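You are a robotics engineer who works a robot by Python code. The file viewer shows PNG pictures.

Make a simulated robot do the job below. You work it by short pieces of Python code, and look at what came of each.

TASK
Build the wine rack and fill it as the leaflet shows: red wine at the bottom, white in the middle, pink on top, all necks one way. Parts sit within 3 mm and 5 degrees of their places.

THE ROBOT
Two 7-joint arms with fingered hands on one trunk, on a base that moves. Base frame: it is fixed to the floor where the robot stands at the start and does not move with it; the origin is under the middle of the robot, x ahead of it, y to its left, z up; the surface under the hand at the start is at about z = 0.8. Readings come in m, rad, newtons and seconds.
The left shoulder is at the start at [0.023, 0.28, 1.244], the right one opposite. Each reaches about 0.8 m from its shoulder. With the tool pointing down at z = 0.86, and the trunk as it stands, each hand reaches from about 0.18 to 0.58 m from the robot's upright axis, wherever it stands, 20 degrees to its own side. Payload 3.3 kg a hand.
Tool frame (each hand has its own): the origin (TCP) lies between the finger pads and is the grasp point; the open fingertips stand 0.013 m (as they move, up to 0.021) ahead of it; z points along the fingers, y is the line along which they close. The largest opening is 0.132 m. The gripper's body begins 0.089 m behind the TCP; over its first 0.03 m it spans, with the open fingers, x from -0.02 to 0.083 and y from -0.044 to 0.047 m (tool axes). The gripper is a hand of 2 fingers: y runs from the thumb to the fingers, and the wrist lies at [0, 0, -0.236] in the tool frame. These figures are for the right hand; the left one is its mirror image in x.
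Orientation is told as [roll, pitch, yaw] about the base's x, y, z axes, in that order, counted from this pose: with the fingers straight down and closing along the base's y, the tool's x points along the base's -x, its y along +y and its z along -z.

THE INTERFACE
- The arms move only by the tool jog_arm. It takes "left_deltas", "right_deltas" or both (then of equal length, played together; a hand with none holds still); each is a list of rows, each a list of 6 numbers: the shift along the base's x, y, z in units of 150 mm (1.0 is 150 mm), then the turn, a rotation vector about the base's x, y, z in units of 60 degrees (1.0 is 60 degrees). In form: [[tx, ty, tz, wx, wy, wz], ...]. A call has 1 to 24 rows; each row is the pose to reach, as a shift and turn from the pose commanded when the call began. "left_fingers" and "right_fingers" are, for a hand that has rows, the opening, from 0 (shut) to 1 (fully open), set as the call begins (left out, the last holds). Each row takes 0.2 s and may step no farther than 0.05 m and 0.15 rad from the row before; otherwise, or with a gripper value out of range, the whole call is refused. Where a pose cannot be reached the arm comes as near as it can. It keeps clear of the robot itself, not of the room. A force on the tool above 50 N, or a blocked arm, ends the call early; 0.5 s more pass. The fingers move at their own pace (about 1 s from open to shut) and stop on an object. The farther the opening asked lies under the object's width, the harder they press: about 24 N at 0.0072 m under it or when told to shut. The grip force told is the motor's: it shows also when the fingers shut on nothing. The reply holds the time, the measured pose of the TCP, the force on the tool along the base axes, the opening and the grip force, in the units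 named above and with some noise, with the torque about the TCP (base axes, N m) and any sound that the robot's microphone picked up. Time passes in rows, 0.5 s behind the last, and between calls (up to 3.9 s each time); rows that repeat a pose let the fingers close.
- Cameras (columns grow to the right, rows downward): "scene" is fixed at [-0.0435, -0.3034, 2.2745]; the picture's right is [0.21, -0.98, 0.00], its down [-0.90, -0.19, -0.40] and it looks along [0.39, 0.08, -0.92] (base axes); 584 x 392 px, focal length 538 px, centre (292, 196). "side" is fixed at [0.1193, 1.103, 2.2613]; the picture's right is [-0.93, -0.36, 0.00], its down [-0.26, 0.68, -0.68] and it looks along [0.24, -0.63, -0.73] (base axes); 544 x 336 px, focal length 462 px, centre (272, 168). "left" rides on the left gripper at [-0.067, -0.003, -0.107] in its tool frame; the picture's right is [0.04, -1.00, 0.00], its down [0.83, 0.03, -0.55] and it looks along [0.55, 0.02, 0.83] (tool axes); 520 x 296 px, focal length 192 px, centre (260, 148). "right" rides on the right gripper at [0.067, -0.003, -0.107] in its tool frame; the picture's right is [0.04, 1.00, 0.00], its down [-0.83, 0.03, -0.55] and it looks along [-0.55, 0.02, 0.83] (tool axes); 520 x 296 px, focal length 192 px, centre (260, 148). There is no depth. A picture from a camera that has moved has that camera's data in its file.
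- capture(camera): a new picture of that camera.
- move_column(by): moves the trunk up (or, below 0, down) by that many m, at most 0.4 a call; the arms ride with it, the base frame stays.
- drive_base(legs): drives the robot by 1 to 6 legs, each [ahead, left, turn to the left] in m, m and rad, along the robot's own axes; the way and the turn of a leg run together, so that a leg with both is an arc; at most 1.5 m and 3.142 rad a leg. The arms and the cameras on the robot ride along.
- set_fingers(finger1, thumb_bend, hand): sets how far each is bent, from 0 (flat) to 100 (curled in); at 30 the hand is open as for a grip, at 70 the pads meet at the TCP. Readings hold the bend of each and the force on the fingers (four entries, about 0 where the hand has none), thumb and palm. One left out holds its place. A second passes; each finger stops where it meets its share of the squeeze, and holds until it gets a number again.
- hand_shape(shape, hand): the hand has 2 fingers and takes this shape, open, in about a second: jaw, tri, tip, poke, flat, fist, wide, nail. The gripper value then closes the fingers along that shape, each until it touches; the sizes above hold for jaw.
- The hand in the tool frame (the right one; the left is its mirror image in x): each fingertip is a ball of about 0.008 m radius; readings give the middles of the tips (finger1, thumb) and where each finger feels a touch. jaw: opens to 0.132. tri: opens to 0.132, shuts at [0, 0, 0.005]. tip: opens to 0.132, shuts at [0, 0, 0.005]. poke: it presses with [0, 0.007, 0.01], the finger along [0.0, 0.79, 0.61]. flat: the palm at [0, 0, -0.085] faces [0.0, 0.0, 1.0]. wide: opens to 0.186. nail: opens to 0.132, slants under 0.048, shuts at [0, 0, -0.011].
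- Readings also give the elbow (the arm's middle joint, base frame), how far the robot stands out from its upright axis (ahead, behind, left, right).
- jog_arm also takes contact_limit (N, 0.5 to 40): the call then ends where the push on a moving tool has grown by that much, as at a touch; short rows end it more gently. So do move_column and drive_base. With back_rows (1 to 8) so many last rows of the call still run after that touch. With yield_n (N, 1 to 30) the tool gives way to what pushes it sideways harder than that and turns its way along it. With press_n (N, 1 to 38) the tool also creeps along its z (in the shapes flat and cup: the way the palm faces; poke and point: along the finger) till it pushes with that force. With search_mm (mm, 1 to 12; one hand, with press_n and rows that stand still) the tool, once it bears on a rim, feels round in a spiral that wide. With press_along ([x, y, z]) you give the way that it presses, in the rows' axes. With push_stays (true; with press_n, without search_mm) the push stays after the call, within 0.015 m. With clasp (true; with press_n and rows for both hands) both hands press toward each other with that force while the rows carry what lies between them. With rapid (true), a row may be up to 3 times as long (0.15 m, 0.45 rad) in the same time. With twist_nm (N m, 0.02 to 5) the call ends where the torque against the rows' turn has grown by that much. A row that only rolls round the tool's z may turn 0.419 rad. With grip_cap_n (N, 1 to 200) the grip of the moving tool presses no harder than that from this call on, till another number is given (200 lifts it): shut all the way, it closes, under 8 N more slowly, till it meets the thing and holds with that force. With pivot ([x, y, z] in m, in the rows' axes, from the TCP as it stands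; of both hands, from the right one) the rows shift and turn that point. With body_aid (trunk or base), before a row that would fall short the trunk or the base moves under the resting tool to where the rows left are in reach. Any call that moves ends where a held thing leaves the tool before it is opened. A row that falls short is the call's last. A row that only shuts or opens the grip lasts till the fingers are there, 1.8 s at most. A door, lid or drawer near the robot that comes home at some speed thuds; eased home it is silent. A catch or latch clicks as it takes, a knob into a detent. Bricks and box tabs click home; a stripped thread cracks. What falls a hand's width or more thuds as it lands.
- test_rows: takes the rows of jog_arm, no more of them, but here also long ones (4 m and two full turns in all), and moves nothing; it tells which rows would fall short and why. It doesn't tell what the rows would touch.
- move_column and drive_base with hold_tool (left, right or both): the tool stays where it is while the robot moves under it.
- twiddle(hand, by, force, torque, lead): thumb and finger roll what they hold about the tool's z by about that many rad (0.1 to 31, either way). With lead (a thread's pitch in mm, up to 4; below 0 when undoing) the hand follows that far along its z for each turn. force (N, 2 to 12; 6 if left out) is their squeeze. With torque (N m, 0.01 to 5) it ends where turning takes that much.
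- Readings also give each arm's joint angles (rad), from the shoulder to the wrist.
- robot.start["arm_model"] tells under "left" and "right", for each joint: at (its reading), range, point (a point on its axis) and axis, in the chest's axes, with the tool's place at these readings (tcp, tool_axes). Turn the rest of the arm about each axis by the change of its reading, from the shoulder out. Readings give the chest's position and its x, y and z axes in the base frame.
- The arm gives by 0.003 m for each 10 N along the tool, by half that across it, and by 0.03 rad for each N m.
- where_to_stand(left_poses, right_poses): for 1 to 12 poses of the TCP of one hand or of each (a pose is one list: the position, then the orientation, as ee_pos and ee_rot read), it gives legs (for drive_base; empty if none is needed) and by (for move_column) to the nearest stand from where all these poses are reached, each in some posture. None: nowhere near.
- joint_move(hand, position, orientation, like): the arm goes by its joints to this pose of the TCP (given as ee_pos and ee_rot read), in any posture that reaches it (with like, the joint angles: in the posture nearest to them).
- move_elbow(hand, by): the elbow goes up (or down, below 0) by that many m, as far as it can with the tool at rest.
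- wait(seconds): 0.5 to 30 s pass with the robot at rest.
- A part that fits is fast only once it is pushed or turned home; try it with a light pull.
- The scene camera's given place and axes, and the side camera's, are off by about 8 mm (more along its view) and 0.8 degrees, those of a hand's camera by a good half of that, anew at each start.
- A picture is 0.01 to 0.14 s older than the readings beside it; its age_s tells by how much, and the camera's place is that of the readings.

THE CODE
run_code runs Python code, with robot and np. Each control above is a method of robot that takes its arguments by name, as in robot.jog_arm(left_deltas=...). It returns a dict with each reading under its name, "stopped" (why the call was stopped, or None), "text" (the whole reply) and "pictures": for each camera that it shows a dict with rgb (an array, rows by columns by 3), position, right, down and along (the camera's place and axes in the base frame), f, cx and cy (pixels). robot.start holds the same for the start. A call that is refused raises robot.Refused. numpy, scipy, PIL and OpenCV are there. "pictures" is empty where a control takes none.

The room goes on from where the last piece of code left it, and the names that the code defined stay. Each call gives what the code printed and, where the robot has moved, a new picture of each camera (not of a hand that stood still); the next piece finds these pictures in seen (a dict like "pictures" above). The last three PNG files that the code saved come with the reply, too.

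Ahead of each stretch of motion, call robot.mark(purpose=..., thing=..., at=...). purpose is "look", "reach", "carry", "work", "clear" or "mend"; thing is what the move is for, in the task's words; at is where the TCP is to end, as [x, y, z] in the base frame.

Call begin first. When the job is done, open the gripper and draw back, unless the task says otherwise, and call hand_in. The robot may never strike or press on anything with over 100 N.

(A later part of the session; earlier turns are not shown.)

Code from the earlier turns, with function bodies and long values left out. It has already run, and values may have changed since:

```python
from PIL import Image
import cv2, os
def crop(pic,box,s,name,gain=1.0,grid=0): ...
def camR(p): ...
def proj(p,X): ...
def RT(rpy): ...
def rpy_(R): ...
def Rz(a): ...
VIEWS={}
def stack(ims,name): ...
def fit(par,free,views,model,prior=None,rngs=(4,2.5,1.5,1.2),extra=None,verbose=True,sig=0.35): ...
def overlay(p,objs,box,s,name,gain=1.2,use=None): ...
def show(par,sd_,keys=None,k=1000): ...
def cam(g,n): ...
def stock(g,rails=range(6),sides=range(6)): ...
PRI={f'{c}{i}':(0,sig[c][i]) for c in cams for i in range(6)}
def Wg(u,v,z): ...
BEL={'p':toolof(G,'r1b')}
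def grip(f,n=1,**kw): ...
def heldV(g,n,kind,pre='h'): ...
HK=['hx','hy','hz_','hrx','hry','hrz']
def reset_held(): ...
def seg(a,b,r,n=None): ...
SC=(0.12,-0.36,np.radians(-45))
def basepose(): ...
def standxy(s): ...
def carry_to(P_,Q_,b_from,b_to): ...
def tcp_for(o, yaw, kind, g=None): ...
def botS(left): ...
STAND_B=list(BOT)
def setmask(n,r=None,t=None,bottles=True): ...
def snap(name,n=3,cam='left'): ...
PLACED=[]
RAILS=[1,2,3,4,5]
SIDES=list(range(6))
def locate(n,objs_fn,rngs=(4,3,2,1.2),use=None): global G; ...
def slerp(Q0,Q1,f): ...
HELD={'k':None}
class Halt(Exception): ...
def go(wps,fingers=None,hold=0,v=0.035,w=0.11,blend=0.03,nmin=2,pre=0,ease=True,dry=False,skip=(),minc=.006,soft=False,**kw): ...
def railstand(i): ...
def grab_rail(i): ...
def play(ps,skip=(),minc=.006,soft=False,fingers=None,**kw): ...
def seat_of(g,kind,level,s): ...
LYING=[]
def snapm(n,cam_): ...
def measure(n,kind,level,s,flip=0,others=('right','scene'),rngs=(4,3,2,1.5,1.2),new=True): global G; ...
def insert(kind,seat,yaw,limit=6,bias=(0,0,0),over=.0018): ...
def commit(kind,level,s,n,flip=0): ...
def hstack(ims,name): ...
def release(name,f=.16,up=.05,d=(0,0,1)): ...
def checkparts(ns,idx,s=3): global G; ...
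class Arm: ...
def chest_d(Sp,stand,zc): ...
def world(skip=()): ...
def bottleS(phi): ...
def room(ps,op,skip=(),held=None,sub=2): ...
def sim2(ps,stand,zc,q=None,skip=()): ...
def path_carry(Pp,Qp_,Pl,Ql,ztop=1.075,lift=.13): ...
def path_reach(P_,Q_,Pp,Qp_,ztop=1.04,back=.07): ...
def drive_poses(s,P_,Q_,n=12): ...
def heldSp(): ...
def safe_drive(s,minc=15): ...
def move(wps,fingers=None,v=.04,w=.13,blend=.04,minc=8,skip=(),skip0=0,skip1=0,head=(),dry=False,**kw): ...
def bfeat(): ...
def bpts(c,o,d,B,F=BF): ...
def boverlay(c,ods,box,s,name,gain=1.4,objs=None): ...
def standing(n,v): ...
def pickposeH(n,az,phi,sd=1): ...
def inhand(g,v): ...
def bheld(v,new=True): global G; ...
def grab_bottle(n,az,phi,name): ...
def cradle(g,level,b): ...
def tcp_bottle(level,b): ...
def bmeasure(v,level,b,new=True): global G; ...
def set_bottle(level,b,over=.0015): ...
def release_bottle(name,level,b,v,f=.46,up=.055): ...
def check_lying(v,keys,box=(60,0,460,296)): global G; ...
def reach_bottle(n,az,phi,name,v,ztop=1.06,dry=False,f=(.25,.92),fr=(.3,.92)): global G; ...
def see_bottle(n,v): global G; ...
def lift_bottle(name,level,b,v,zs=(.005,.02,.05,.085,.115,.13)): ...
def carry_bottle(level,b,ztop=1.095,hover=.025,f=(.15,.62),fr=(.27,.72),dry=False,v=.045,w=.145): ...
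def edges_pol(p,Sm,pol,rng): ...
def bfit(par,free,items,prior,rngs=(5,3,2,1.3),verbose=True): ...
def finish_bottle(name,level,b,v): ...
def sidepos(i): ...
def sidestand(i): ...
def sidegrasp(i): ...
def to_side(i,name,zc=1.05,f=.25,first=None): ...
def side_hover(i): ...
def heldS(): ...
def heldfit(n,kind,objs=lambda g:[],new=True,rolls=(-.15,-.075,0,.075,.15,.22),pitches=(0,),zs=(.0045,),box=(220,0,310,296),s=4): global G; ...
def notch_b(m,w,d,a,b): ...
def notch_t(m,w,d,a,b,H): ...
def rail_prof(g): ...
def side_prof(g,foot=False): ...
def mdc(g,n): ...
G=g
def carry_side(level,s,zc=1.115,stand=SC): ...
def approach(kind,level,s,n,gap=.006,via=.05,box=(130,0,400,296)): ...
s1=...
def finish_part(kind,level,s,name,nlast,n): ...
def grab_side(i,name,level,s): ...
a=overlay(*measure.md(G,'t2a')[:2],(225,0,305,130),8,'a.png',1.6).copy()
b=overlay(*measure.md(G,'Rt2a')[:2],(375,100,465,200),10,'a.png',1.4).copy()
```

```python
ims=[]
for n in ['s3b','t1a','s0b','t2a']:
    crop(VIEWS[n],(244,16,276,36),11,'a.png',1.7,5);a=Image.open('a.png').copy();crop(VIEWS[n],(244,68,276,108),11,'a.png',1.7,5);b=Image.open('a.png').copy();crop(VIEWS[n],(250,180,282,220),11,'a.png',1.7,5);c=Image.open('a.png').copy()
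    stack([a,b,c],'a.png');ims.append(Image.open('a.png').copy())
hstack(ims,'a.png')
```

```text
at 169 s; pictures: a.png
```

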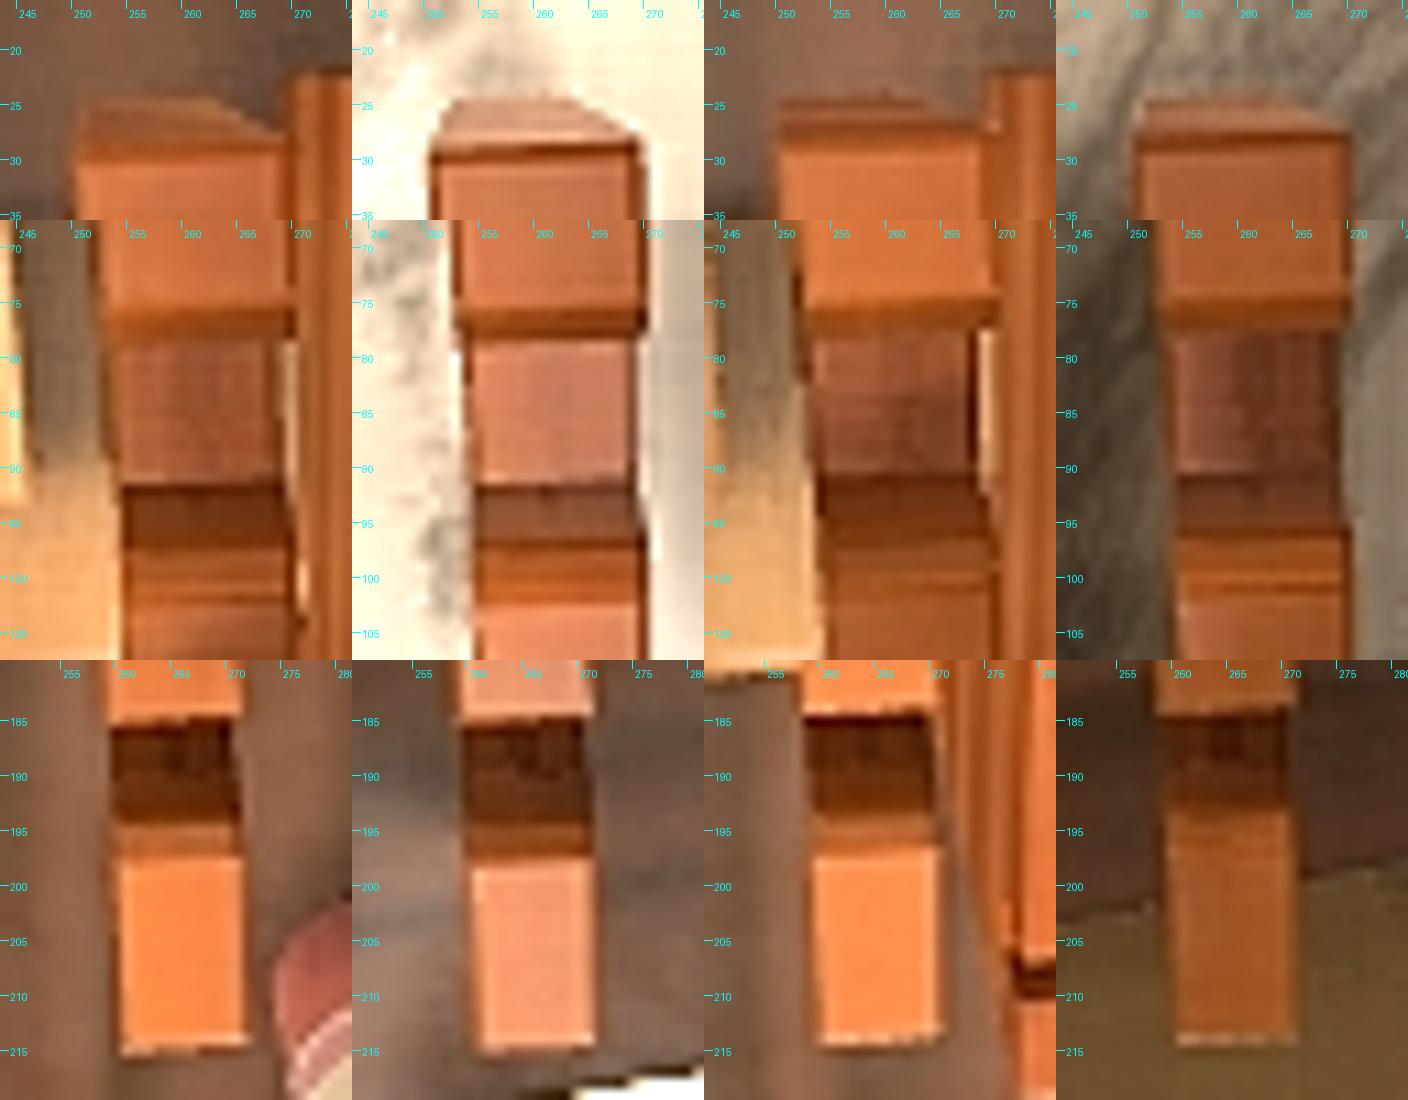

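```python
def footfind(n,u=(254,261)):
    a=VIEWS[n]['rgb'].astype(float)[:,u[0]:u[1]].mean(1);ch=(a[:,0]-a[:,2])/(a.sum(1)+20)
    v=np.arange(10,42);bg=np.median(ch[10:17]);fg=np.median(ch[40:60]);pr=(ch[v]-bg)/(fg-bg)
    from scipy.ndimage import map_coordinates as mc
    o=np.arange(12,40,.1);P_=np.array([mc(a[:,k],[o-.5],order=3) for k in range(3)]).T;g=np.linalg.norm(P_[14:]-P_[:-14],axis=1);oo=o[7:-7]
    first=v[np.argmax(pr>.3)];m=abs(oo-first)<1.6;return oo[m][g[m].argmax()]
def footres(g,n,vf):
    V=heldV(g,n,'side');k=len(V)//2;c=cam(g,n);cand=[proj(c,(V[i]+V[k+i])/2) for i in(0,13)];return [(min(p[1] for p in cand)-vf)/.15]
print([footfind(n) for n in ['s3b','t1a','s0b','t2a']])
def sidefit(n):
    global G
    vf=footfind(n);HELD['vf']=vf;md=lambda g,v:(cam(g,v),[heldV(g,v,'side')],None)
    pr=dict(PRI);pr.update({k:(v,s_) for k,v,s_ in zip(HK,[0,.001,.004,-.02,0,0],[.004,.003,.004,.1,.1,.1])})
    G,sd_=fit(G,HK,[n],md,pr,rngs=(3,2,1.5,1.2),extra=lambda g:footres(g,n,vf));print('foot',vf);show(G,sd_)
    return overlay(*md(G,n)[:2],(235,10,295,225),5,'a.png',1.6)
fit0=fit
def measure2(n,kind,level,s,usefoot=True,**kw):
    global fit
    if kind=='side' and usefoot:
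        def f2(*a,**k):
            r=fit0(*a,extra=lambda g:footres(g,n,HELD['vf']),**k);f2.cov=fit0_attrs();return r
        fit0_attrs=lambda:f2.cov
        fit=f2
    try: return measure(n,kind,level,s,**kw)
    finally: fit=fit0
a=sidefit('s0b').copy()
seat,yaw,e=measure2('t2a','side',0,-1,new=False,rngs=(2,1.5,1.2))
b=overlay(*measure.md(G,'t2a')[:2],(225,0,305,130),8,'a.png',1.6).copy();c=overlay(*measure.md(G,'Rt2a')[:2],(385,110,435,200),10,'a.png',1.4).copy();hstack([a,b,c],'a.png')
if abs(e[:,:2]).max()<3:
    r=insert('side',seat,yaw)
    seat,yaw,e=measure2('t2b','side',0,-1,rngs=(3,2,1.5,1.2))
```

```text
[np.float64(24.899999999999956), np.float64(24.999999999999954), np.float64(24.699999999999953), np.float64(24.699999999999953)]
{'s0b': (261, 0.39)}
foot 24.699999999999953
hx=0.33(0.05)  hy=1.57(0.05)  hz_=4.07(0.10)  hrx=-43.03(5.40)  hry=-2.38(0.98)  hrz=1.74(0.73)
{'t2a': (642, 0.19), 'Rt2a': (248, 0.24), 'St2a': (145, 0.11)}
hx=-0.02(0.04)  hy=1.08(0.05)  hz_=3.73(0.11)  hrx=-25.76(3.35)  hry=2.20(0.96)  hrz=1.93(0.79)  t2a_0=0.31(0.38)  t2a_1=1.17(0.48)  t2a_2=0.06(0.34)  t2a_3=-1.98(1.70)  t2a_4=0.39(1.39)  t2a_5=0.74(1.08)
ends off (a,b,z mm): [ 1.69  0.34 32.94] [ 1.69  0.48 32.25] roll,pitch,yaw mrad [13.7 -9.1 -1.8]
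  sd [0.16 0.3  0.38 0.16 0.31 0.37]
t 171.9 STOP pos [ 0.4301 -0.595   0.927 ] rot [ -1.3  -0.4 -27.8] F [0.3, -0.8, 0.0] T [-0.04, -0.01, 0.02] w 0.0059 ff 21.8 21.8 q [ 1.88  0.11 -2.19  1.4  -1.01  0.38 -1.53]
  >> stopped in row 13 (left hand): the force on the tool changed by as much as was asked; the commanded pose now lies on the row's line, as far along as the tool got
z left 0.4 mm
{'t2b': (538, 0.22), 'Rt2b': (219, 0.21), 'St2b': (126, 0.11)}
hx=-0.08(0.03)  hy=1.15(0.05)  hz_=3.57(0.10)  hrx=-24.18(4.39)  hry=4.14(0.95)  hrz=6.80(0.72)  t2b_0=-0.48(0.39)  t2b_1=0.23(0.47)  t2b_2=-0.28(0.38)  t2b_3=-0.90(1.84)  t2b_4=1.99(1.57)  t2b_5=0.82(1.24)
ends off (a,b,z mm): [ 0.36 -0.14  1.55] [0.36 0.03 1.42] roll,pitch,yaw mrad [ 1.7 -1.7 -2.1]
  sd [0.19 0.39 0.43 0.19 0.42 0.42]
at 172 s; pictures: scene, left, side, a.png
```

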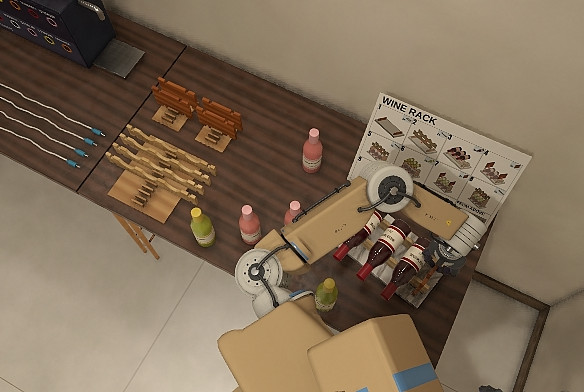

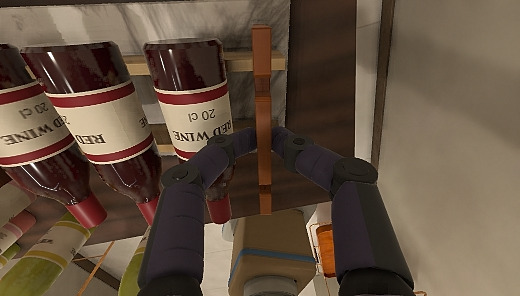

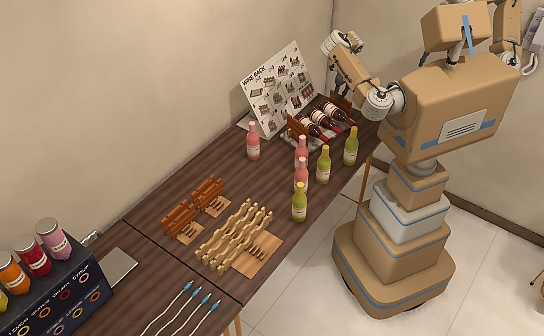

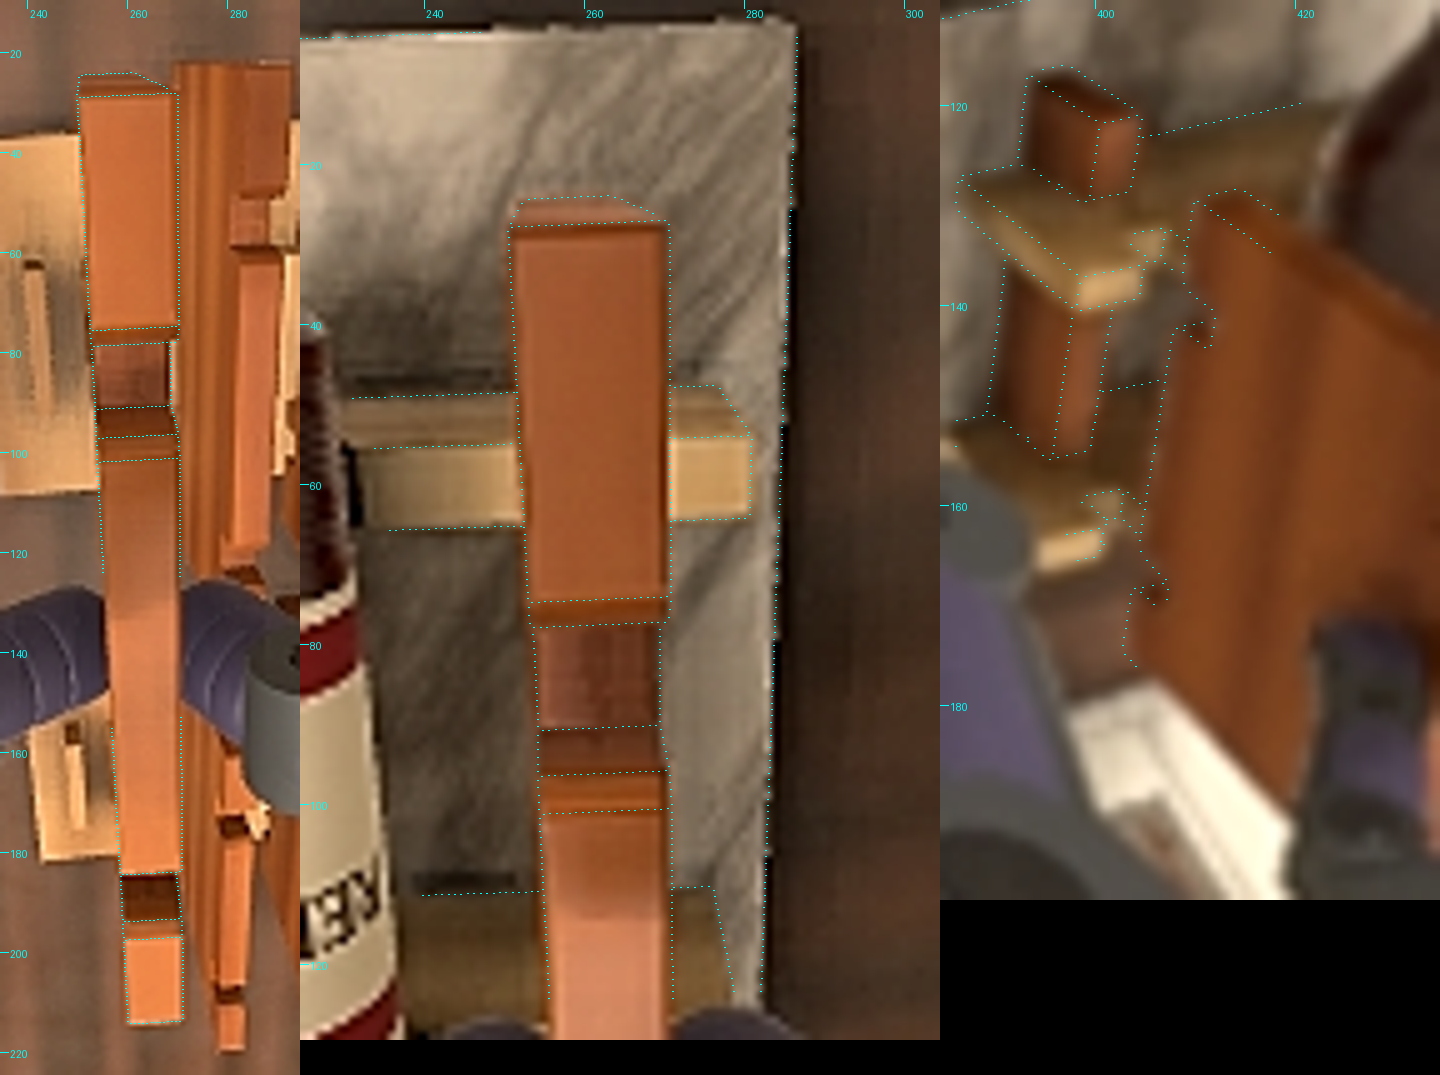

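```python
finish_part('side',0,-1,'second side board','t2b','t2c')
def railgrasp(i): return Wg(G['ru']+i*G['rp']-.0005,G['rv'],G['hz']+.030),RT([0,0,G['th']+np.pi/2])
def rail_hover(i):
    Pg,Qg=railgrasp(i)
    r=move([(Pg+[0,0,.034],Qg)],v=0.036)
    n=f'g{i}a';locate(n,lambda g:stock(g,RAILS,SIDES));print('off',Rz(G['th']).T@(BEL['p'][0]-Pg),np.degrees(rpy_(BEL['p'][1])))
    overlay(cam(G,n),stock(G,RAILS,SIDES),(160,0,520,296),3,'a.png');return r
def to_rail(i,name,zc=1.04,f=.4):
    Pg,Qg=railgrasp(i);robot.mark(purpose='reach',thing=name,at=Pg.tolist())
    Ph,Qh=carry_to(np.r_[Pg[:2],zc],Qg,standxy(railstand(i)),basepose());P_,Q_=BEL['p']
    r=move([(P_+(Ph-P_)*[f,f,1],slerp(Q_,Qh,f)),(Ph,Qh)],fingers=.125,v=.044,w=.145,skip0=1)
    r=safe_drive(railstand(i));rail_hover(i)
to_rail(2,'third rail')
```

```text
t 174.1  pos [ 0.4294 -0.5952  0.9717] rot [ -1.3  -0.4 -27.8] F [0.6, 0.5, 0.6] T [0.0, -0.02, 0.03] w 0.0211 ff 0.0 0.0 q [ 1.98  0.12 -2.16  1.42 -1.07  0.45 -1.53]
{'t2c': (604, 0.16), 'St2c': (158, 0.11), 'Rt2c': (222, 0.23)}
('rail', 0, -1) off mm [-0.05 -0.43  0.35] turn mrad [-7.1 -2.1 -0.4]
('side', 0, 1) off mm [ 0.38 -0.38  0.24] turn mrad [ 1.3 -0.2  7.1]
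('side', 0, -1) off mm [-0.29 -0.19  0.59] turn mrad [ 1.7 -0.1  0.8]
rows 11 room [ 30  42  62  85 105 120 120 120 121 115 111]
t 177.4  pos [ 0.5281 -0.4241  1.0398] rot [-0.1  0.1 44.9] F [-0.8, 0.1, 0.1] T [0.01, 0.0, -0.01] w 0.0156 ff 0.1 0.0 q [ 2.22  0.71 -2.15  1.78 -1.34  0.42 -0.58]
drive room 62 129
t 180.6  pos [0.5539 0.2353 1.0382] rot [-0.2  0.  74.5] F [0.4, -0.4, -0.1] T [0.0, -0.05, -0.04] w 0.0156 ff 0.1 0.0 q [ 2.22  0.71 -2.15  1.78 -1.34  0.42 -0.58]
base off [-0.0021 -0.0012 -0.0035]
rows 7 room [158 128  99  70  44  28  22]
t 182.3  pos [0.556  0.2337 0.8683] rot [-0.1  0.  74.5] F [-0.2, -0.6, -0.5] T [-0.02, -0.01, -0.02] w 0.0156 ff 0.0 0.0 q [ 1.78  0.7  -2.21  1.69 -1.04  0.08 -0.6 ]
{'g2a': (1553, 0.18)}
g2a_0=-0.21(0.05)  g2a_1=0.72(0.07)  g2a_2=0.82(0.05)  g2a_3=0.36(0.36)  g2a_4=-1.01(0.29)  g2a_5=-1.35(0.24)
off [ 0.0003 -0.001   0.034 ] [-0.0345  0.0866 74.5797]
at 182 s; pictures: scene, right, left, side, b.png, a.png
```

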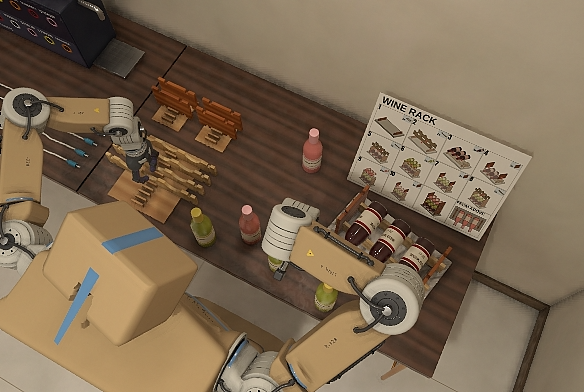

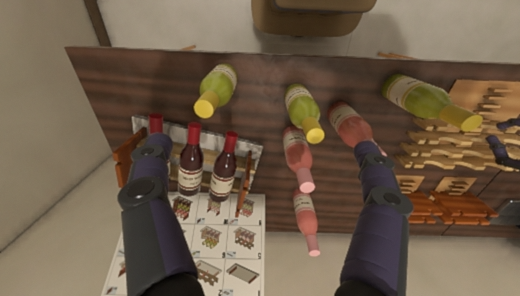

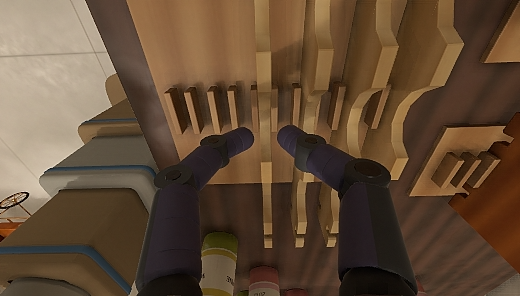

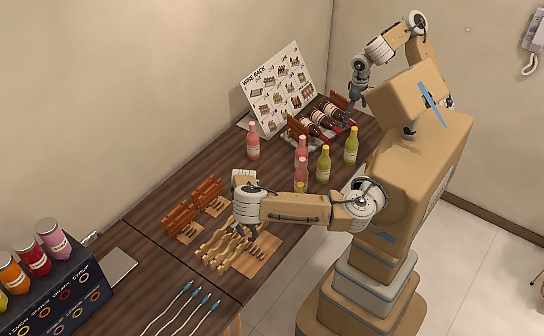

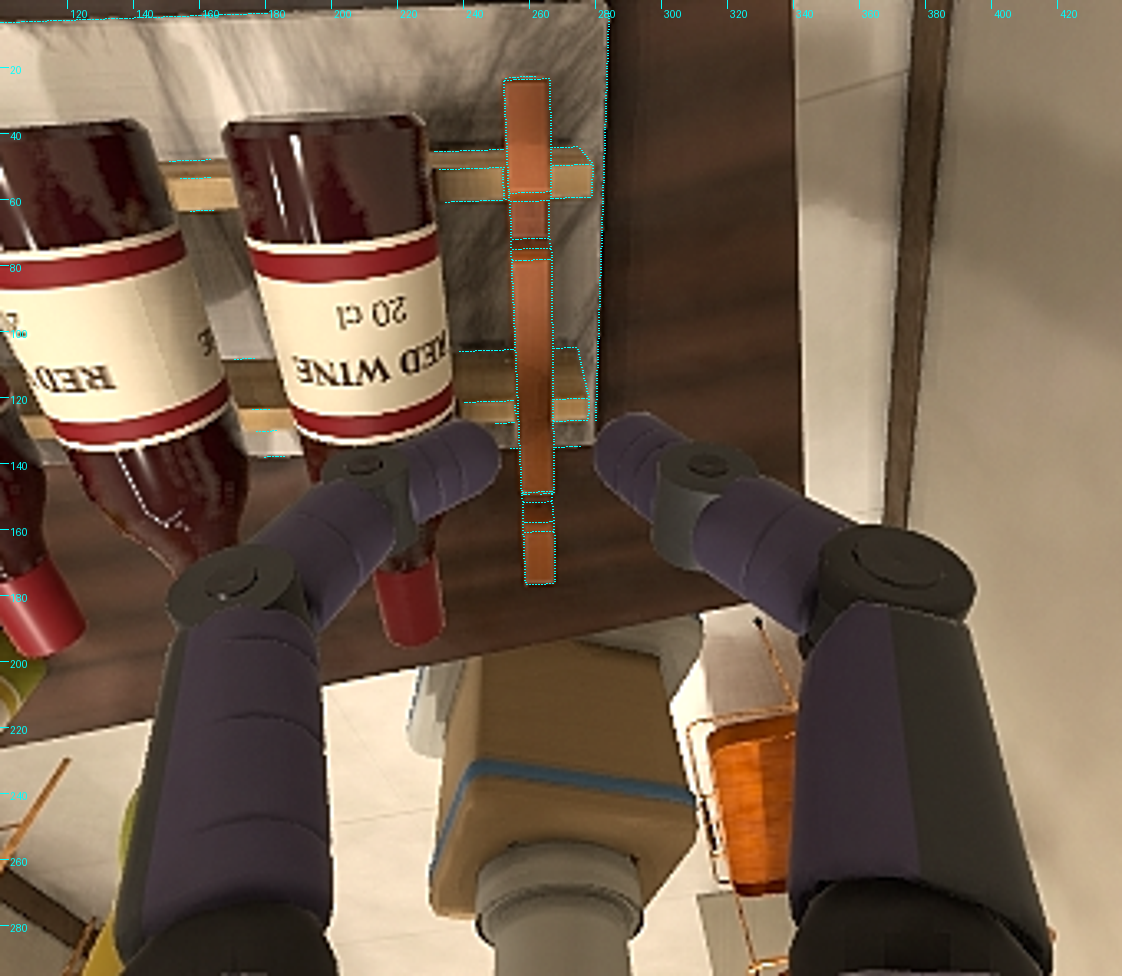

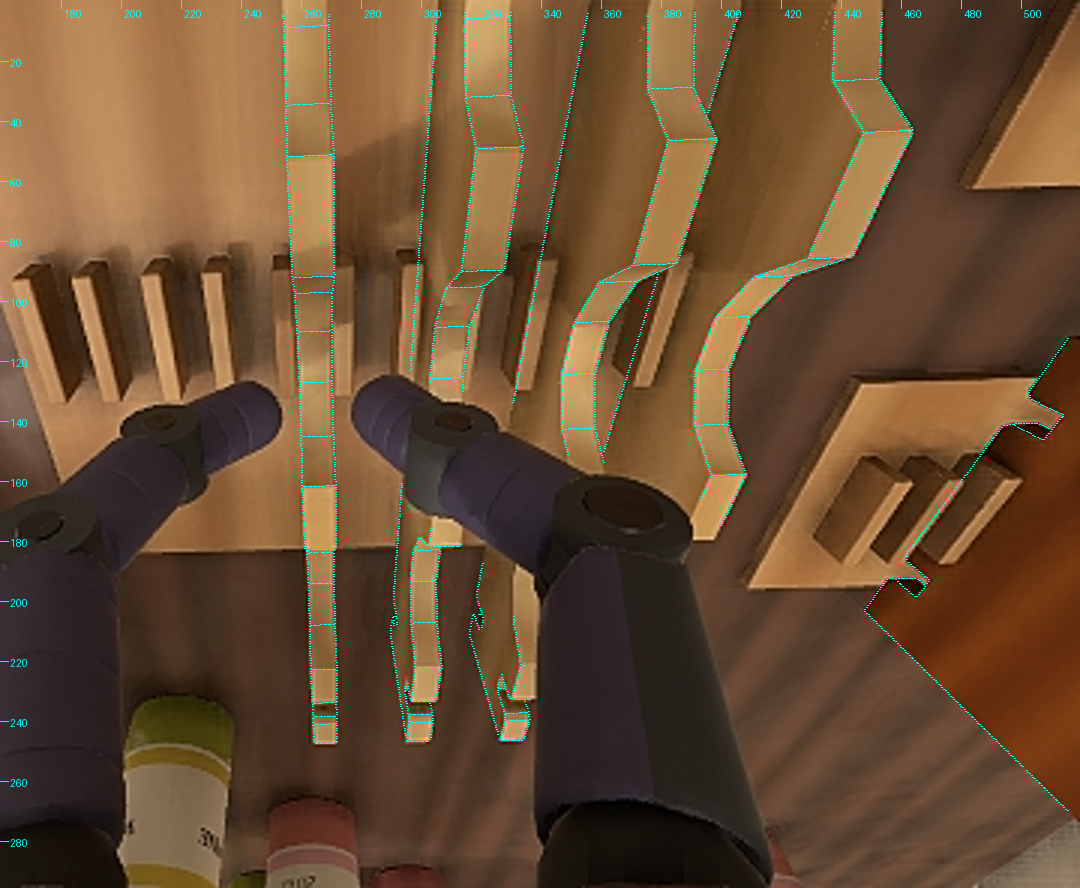

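```python
def railgrasp(i): return Wg(G['ru']+i*G['rp']+.0002,G['rv'],G['hz']+.030),RT([0,0,G['th']+np.pi/2])
def take_rail(i,name,level,s,zc=1.065,stand=SC):
    grab_rail(i);G.update(hy=.001,hrx=.05)
    seat,yaw=seat_of(G,'rail',level,s);P1,Q1=tcp_for(seat,yaw,'rail');robot.mark(purpose='carry',thing=name,at=P1.tolist())
    Ph,Qh=carry_to(np.r_[P1[:2],zc],Q1,standxy(stand),basepose());P_,Q_=BEL['p']
    r=move([(P_+[0,0,.07],Q_),(Ph,Qh)],head=[(P_+[0,0,z],Q_) for z in(.004,.012,.026)],v=.036,w=.1,blend=.025,skip0=4)
    heldfit(f'g{i}b','rail',rolls=(-.06,0,.05,.1,.15),box=(200,0,330,296),s=3.5)
    if r['left_finger forces'][0]<12: raise Halt('weak grip')
take_rail(2,'third rail',1,1)
```

```text
t 184.2  pos [0.5554 0.2356 0.8338] rot [-0.1  0.  74.5] F [0.6, -0.3, 0.8] T [-0.01, -0.02, -0.02] w 0.0156 ff 0.0 0.1 q [ 1.68  0.68 -2.22  1.63 -0.98  0.04 -0.63]
t 185.1  pos [0.5555 0.2366 0.8343] rot [-0.1  0.  74.5] F [0.2, 1.0, 0.3] T [0.0, 0.06, 0.0] w 0.0058 ff 8.3 8.1 q [ 1.68  0.68 -2.22  1.63 -0.98  0.04 -0.63]
[[0.0001, 0.0108, 0.0137], [0.0, -0.009, 0.0117]]
rows 11 room [  5  10  16  26  27  45  72 102 123 136 147]
t 188.6  pos [0.582  0.1742 1.0661] rot [ 3.   0.  90.6] F [0.5, -0.2, -1.4] T [0.01, 0.01, 0.0] w 0.0058 ff 22.3 22.1 q [ 2.22  0.42 -2.23  1.45 -1.3   0.65 -0.36]
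94.3 [  0.2   2.3   5.1 125.5   5.2  -0.5]
94.2 [  0.2   2.3   5.1 125.5   5.2  -0.5]
93.6 [  0.2   2.3   5.1 125.5   5.2  -0.5]
at 189 s; pictures: scene, left, side, a.png
```

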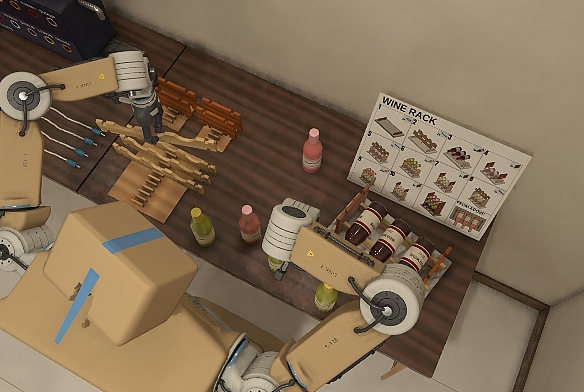

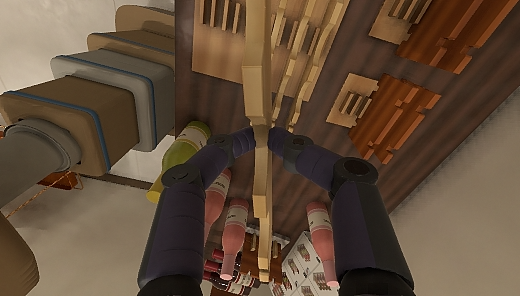

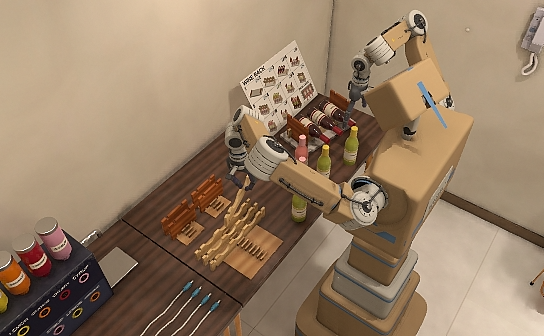

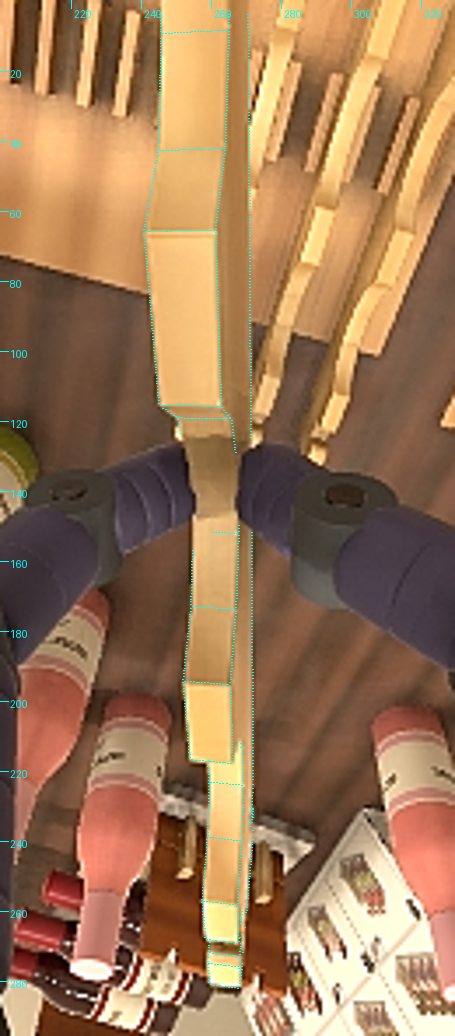

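```python
r=safe_drive(SC)
seat,yaw,e=approach('rail',1,1,'c3a')
```

```text
drive room 83 130
t 191.2  pos [ 0.5323 -0.4924  1.0659] rot [ 3.   0.1 61.4] F [0.0, -0.6, -0.3] T [0.02, -0.01, 0.0] w 0.0058 ff 22.2 22.1 q [ 2.22  0.42 -2.23  1.46 -1.3   0.65 -0.36]
base off [ 0.0022 -0.0032  0.0014]
rows 5 room [87 61 35 15  7]
t 193.3  pos [ 0.5305 -0.497   0.9712] rot [ 7.1 -0.2 61.2] F [-0.1, -0.7, -1.3] T [0.02, 0.01, 0.0] w 0.0057 ff 21.8 21.8 q [ 1.98  0.4  -2.24  1.37 -1.18  0.56 -0.36]
{'c3a': (493, 0.16), 'Rc3a': (416, 0.25), 'Sc3a': (314, 0.12)}
hx=0.55(0.24)  hy=2.22(0.04)  hz_=4.87(0.22)  hrx=121.49(1.84)  hry=2.35(1.30)  hrz=-1.20(0.47)  c3a_0=0.32(0.35)  c3a_1=0.18(0.35)  c3a_2=-0.48(0.30)  c3a_3=1.87(1.44)  c3a_4=-1.80(1.32)  c3a_5=0.73(0.97)
ends off (a,b,z mm): [ 0.24 -1.34 32.31] [-0.09 -1.33 31.23] roll,pitch,yaw mrad [ 0.8 -4.  -1.2]
  sd [0.58 0.44 0.46 0.16 0.44 0.23]
at 193 s; pictures: scene, right, left, side, a.png
```

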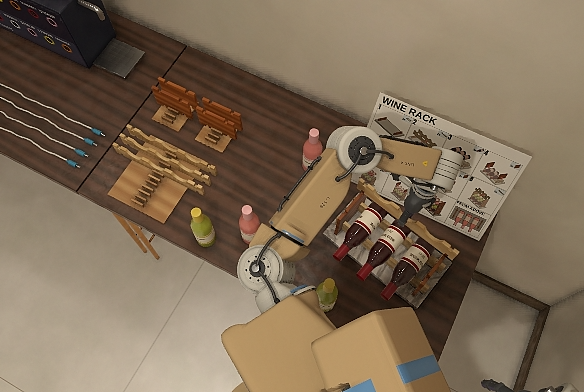

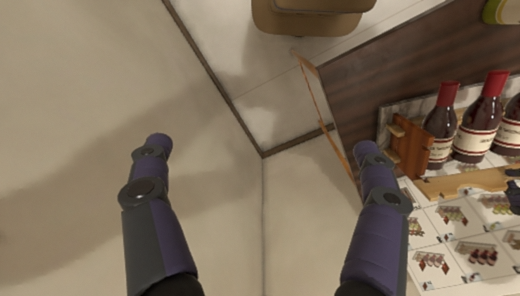

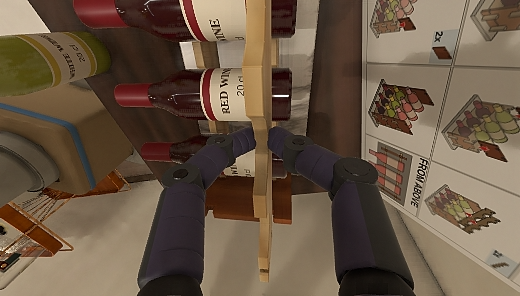

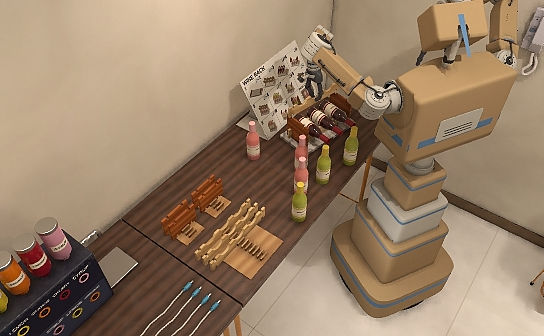

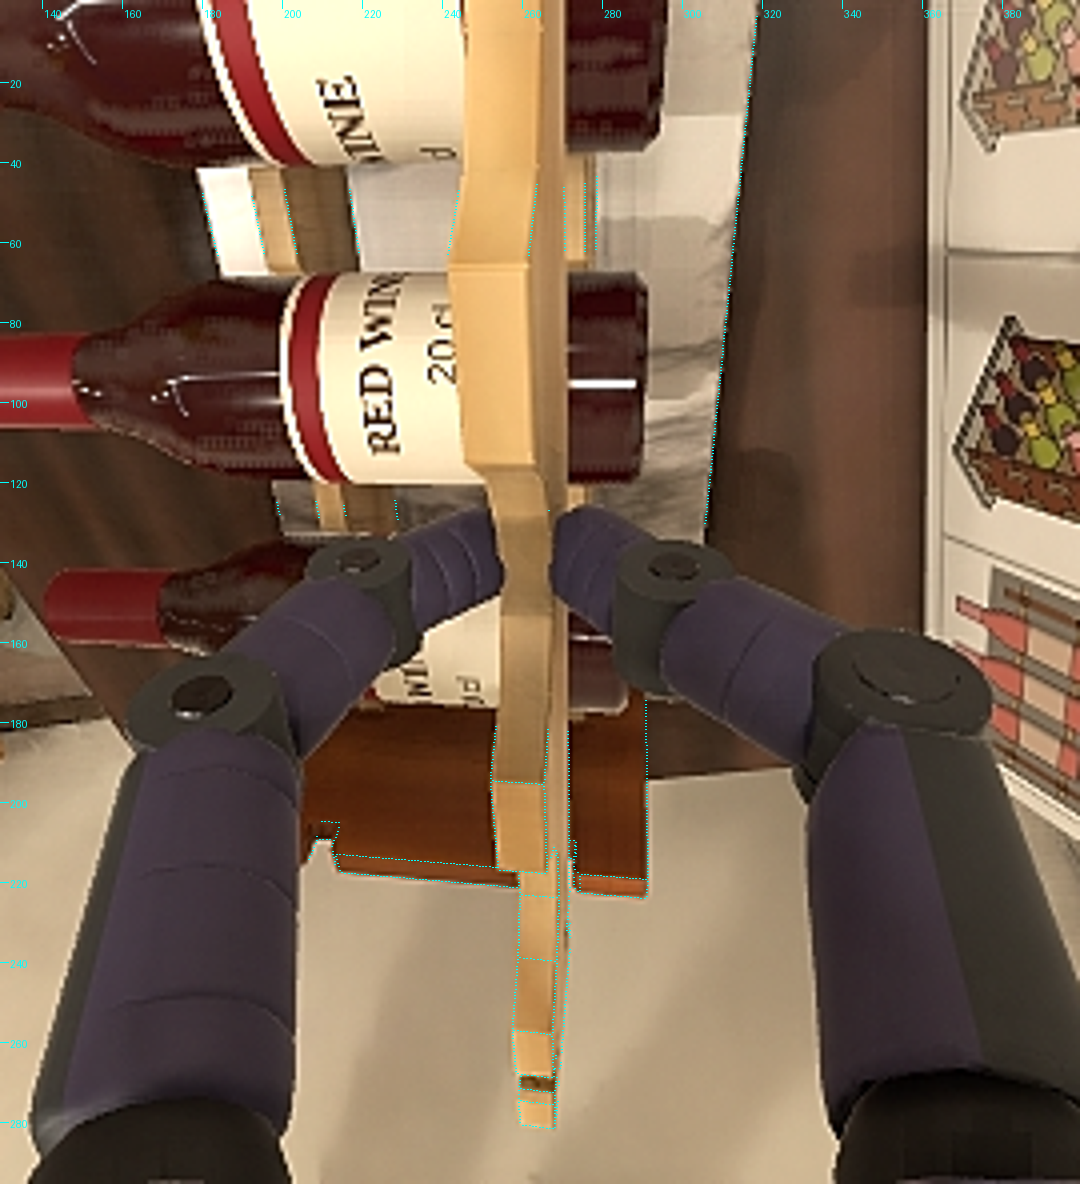

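```python
def occmap(p,Sp,pad=1.5):
    H,Wd=p['rgb'].shape[:2];yy,xx=np.mgrid[0:H,0:Wd];Dn=np.stack([(xx+.5-p['cx'])/p['f'],(yy+.5-p['cy'])/p['f'],np.ones((H,Wd))],-1).astype(np.float32);Dn/=np.linalg.norm(Dn,axis=2)[...,None]
    C=(Sp[:,:3]-p['position'])@camR(p);m=np.full((H,Wd),9,np.float32)
    for c,r in zip(C,Sp[:,3]):
        d=np.linalg.norm(c)
        if d<r*1.3: continue
        k=Dn@(c/d).astype(np.float32)>np.cos(np.arcsin(r/d)+pad/p['f']);m[k]=np.minimum(m[k],d-r*.6)
    return m
s2=s1.replace("            for q in np.where(ok)[0]","            if 'occ' in p: ok&=np.linalg.norm(X-p['position'],axis=1)<p['occ'][u[:,1].astype(int),u[:,0].astype(int)]\n            for q in np.where(ok)[0]");assert s2!=s1;exec(s2)
def lyingS(): return np.concatenate([np.r_[seg(o+d*.016,o+d*.11,.0295,9),seg(o+d*.125,o+d*.135,.022,2),seg(o+d*.15,o+d*.187,.015,6)] for o,d in LYING]+[np.zeros((0,4))])
def remask(n):
    setmask(n,bottles=False);VIEWS[n]['occ']=occmap(cam(G,n),np.r_[lyingS(),botS(STAND_B)])
def snapm(n,cam_): snap(n,cam=cam_);remask(n)
for n in('c3a','Rc3a','Sc3a'): remask(n)
seat,yaw,e=measure('c3a','rail',1,1,new=False)
if abs(e[:,:2]).max()<3:
    r=insert('rail',seat,yaw)
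    seat,yaw,e=measure('c3b','rail',1,1)
    overlay(*measure.md(G,'c3b')[:2],(130,0,400,296),3.5,'a.png',1.4)
```

```text
{'c3a': (782, 0.2), 'Rc3a': (473, 0.25), 'Sc3a': (342, 0.12)}
hx=0.12(0.08)  hy=2.24(0.03)  hz_=4.77(0.14)  hrx=121.88(1.64)  hry=3.67(1.10)  hrz=-1.73(0.34)  c3a_0=0.49(0.34)  c3a_1=0.48(0.33)  c3a_2=-0.13(0.22)  c3a_3=3.10(1.42)  c3a_4=-2.33(1.27)  c3a_5=0.63(0.94)
ends off (a,b,z mm): [ 0.16 -1.18 32.2 ] [-0.06 -1.17 31.14] roll,pitch,yaw mrad [ 0.8 -3.9 -0.8]
  sd [0.58 0.43 0.44 0.15 0.43 0.23]
t 196.1  pos [ 0.5301 -0.4961  0.9408] rot [ 7.1 -0.2 61.2] F [0.4, -0.1, 2.9] T [0.02, 0.0, 0.0] w 0.0061 ff 22.7 23.5 q [ 1.88  0.42 -2.2   1.35 -1.18  0.48 -0.38]
z left 1.0 mm
{'c3b': (829, 0.18), 'Rc3b': (422, 0.21), 'Sc3b': (363, 0.12)}
hx=0.33(0.09)  hy=2.21(0.03)  hz_=4.79(0.15)  hrx=127.37(1.48)  hry=8.71(1.09)  hrz=-1.47(0.30)  c3b_0=0.49(0.33)  c3b_1=0.32(0.30)  c3b_2=-1.05(0.20)  c3b_3=1.94(1.18)  c3b_4=-4.19(1.33)  c3b_5=0.22(0.86)
ends off (a,b,z mm): [-0.08 -0.49 -0.74] [-0.01 -0.49  0.22] roll,pitch,yaw mrad [-4.1  3.6  0.3]
  sd [0.57 0.46 0.4  0.12 0.46 0.21]
at 196 s; pictures: scene, left, side, a.png
```

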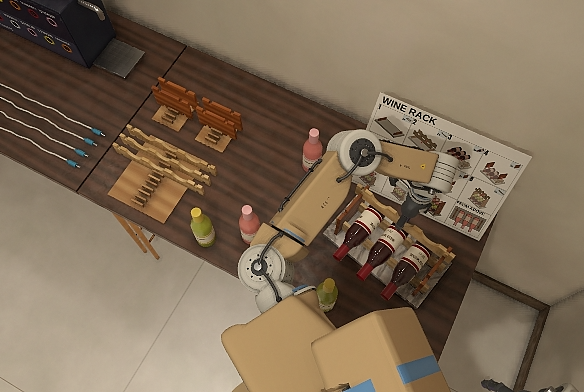

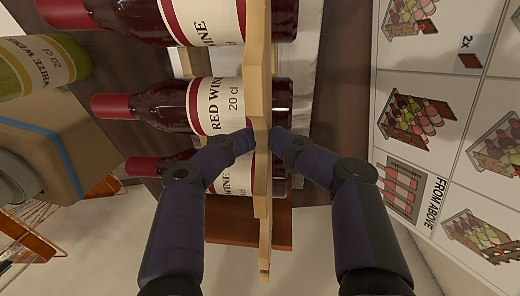

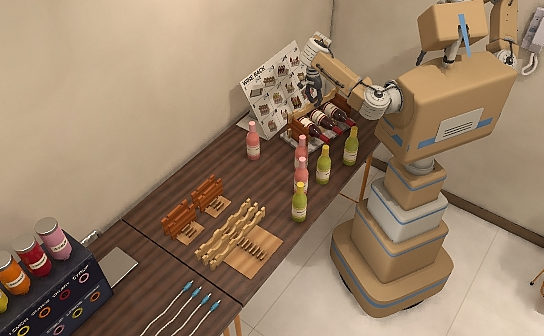

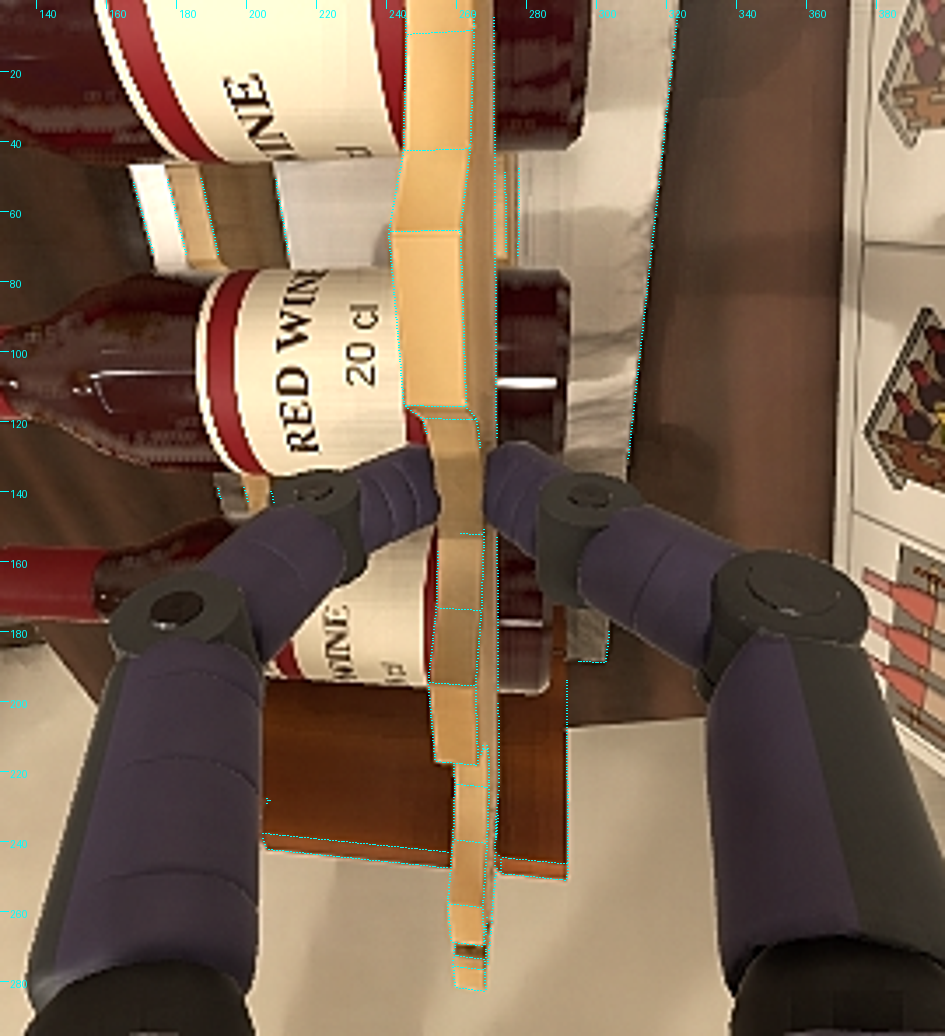

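```python
finish_part('rail',1,1,'third rail','c3b','c3c')
to_rail(3,'fourth rail')
os.remove('b.png')
take_rail(3,'fourth rail',1,-1)
```

```text
t 199.3  pos [ 0.5303 -0.4955  0.9813] rot [ 7.1 -0.2 61.2] F [0.6, 0.1, -0.6] T [0.0, 0.04, -0.02] w 0.0191 ff 0.1 0.0 q [ 1.97  0.42 -2.18  1.36 -1.26  0.55 -0.39]
{'c3c': (747, 0.18), 'Sc3c': (400, 0.13), 'Rc3c': (448, 0.2)}
('side', 0, 1) off mm [ 1.03 -4.05  0.03] turn mrad [-9.1  0.2 11.1]
('side', 0, -1) off mm [-0.13  0.32  0.68] turn mrad [ 4.4 -0.7  0.6]
('rail', 1, 1) off mm [ 0.25 -0.57  0.17] turn mrad [-5.   2.7 -2.8]
rows 5 room [28 39 56 64 66]
t 200.7  pos [ 0.5381 -0.429   1.0398] rot [ 0.1  0.3 45.1] F [-0.4, -0.1, 0.2] T [0.01, 0.03, -0.02] w 0.0172 ff 0.1 0.1 q [ 2.22  0.7  -2.17  1.77 -1.32  0.44 -0.58]
drive room 67 129
t 203.8  pos [0.5881 0.2342 1.0394] rot [ 0.2  0.2 75.2] F [-0.2, 0.4, 0.4] T [0.0, -0.03, -0.02] w 0.0172 ff 0.0 0.1 q [ 2.22  0.7  -2.17  1.77 -1.32  0.44 -0.58]
base off [0.0008 0.002  0.0075]
rows 7 room [158 128  98  70  43  28  23]
t 205.7  pos [0.5895 0.2243 0.8688] rot [ 0.2  0.1 74.7] F [-1.0, -0.5, -0.2] T [0.04, 0.0, -0.02] w 0.0172 ff 0.0 0.1 q [ 1.77  0.66 -2.19  1.67 -1.06  0.09 -0.59]
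{'g3a': (1395, 0.21)}
g3a_0=-0.34(0.04)  g3a_1=0.47(0.07)  g3a_2=-0.29(0.05)  g3a_3=0.61(0.36)  g3a_4=-0.05(0.26)  g3a_5=-0.94(0.20)
off [-0.0001 -0.0015  0.0343] [ 0.1286  0.023  74.7722]
t 207.7  pos [0.5904 0.2258 0.8352] rot [ 0.2  0.1 74.7] F [0.3, 0.3, 0.5] T [0.01, -0.01, -0.03] w 0.0172 ff 0.0 0.0 q [ 1.68  0.64 -2.2   1.6  -0.99  0.06 -0.62]
t 208.6  pos [0.5901 0.2256 0.8357] rot [ 0.3  0.1 74.7] F [-1.1, 0.8, 2.0] T [0.01, 0.02, 0.01] w 0.0046 ff 9.6 7.7 q [ 1.68  0.64 -2.2   1.6  -1.    0.06 -0.62]
[[0.0011, 0.0108, 0.0125], [-0.0016, -0.0093, 0.0125]]
rows 11 room [  5  11  17  26  29  50  77 104 107 109 113]
t 211.2  pos [0.5401 0.1679 1.0664] rot [ 2.7  0.1 90.9] F [-0.3, -1.1, -1.1] T [0.02, 0.01, 0.02] w 0.0057 ff 21.5 21.5 q [ 2.29  0.55 -2.1   1.88 -1.26  0.56 -0.04]
97.3 [ -0.1   2.2   5.2 127.    7.5   0.5]
97.1 [ -0.1   2.2   5.2 127.1   7.5   0.5]
97.1 [ -0.1   2.2   5.2 127.    7.4   0.5]
at 211 s; pictures: scene, right, left, side, a.png
```

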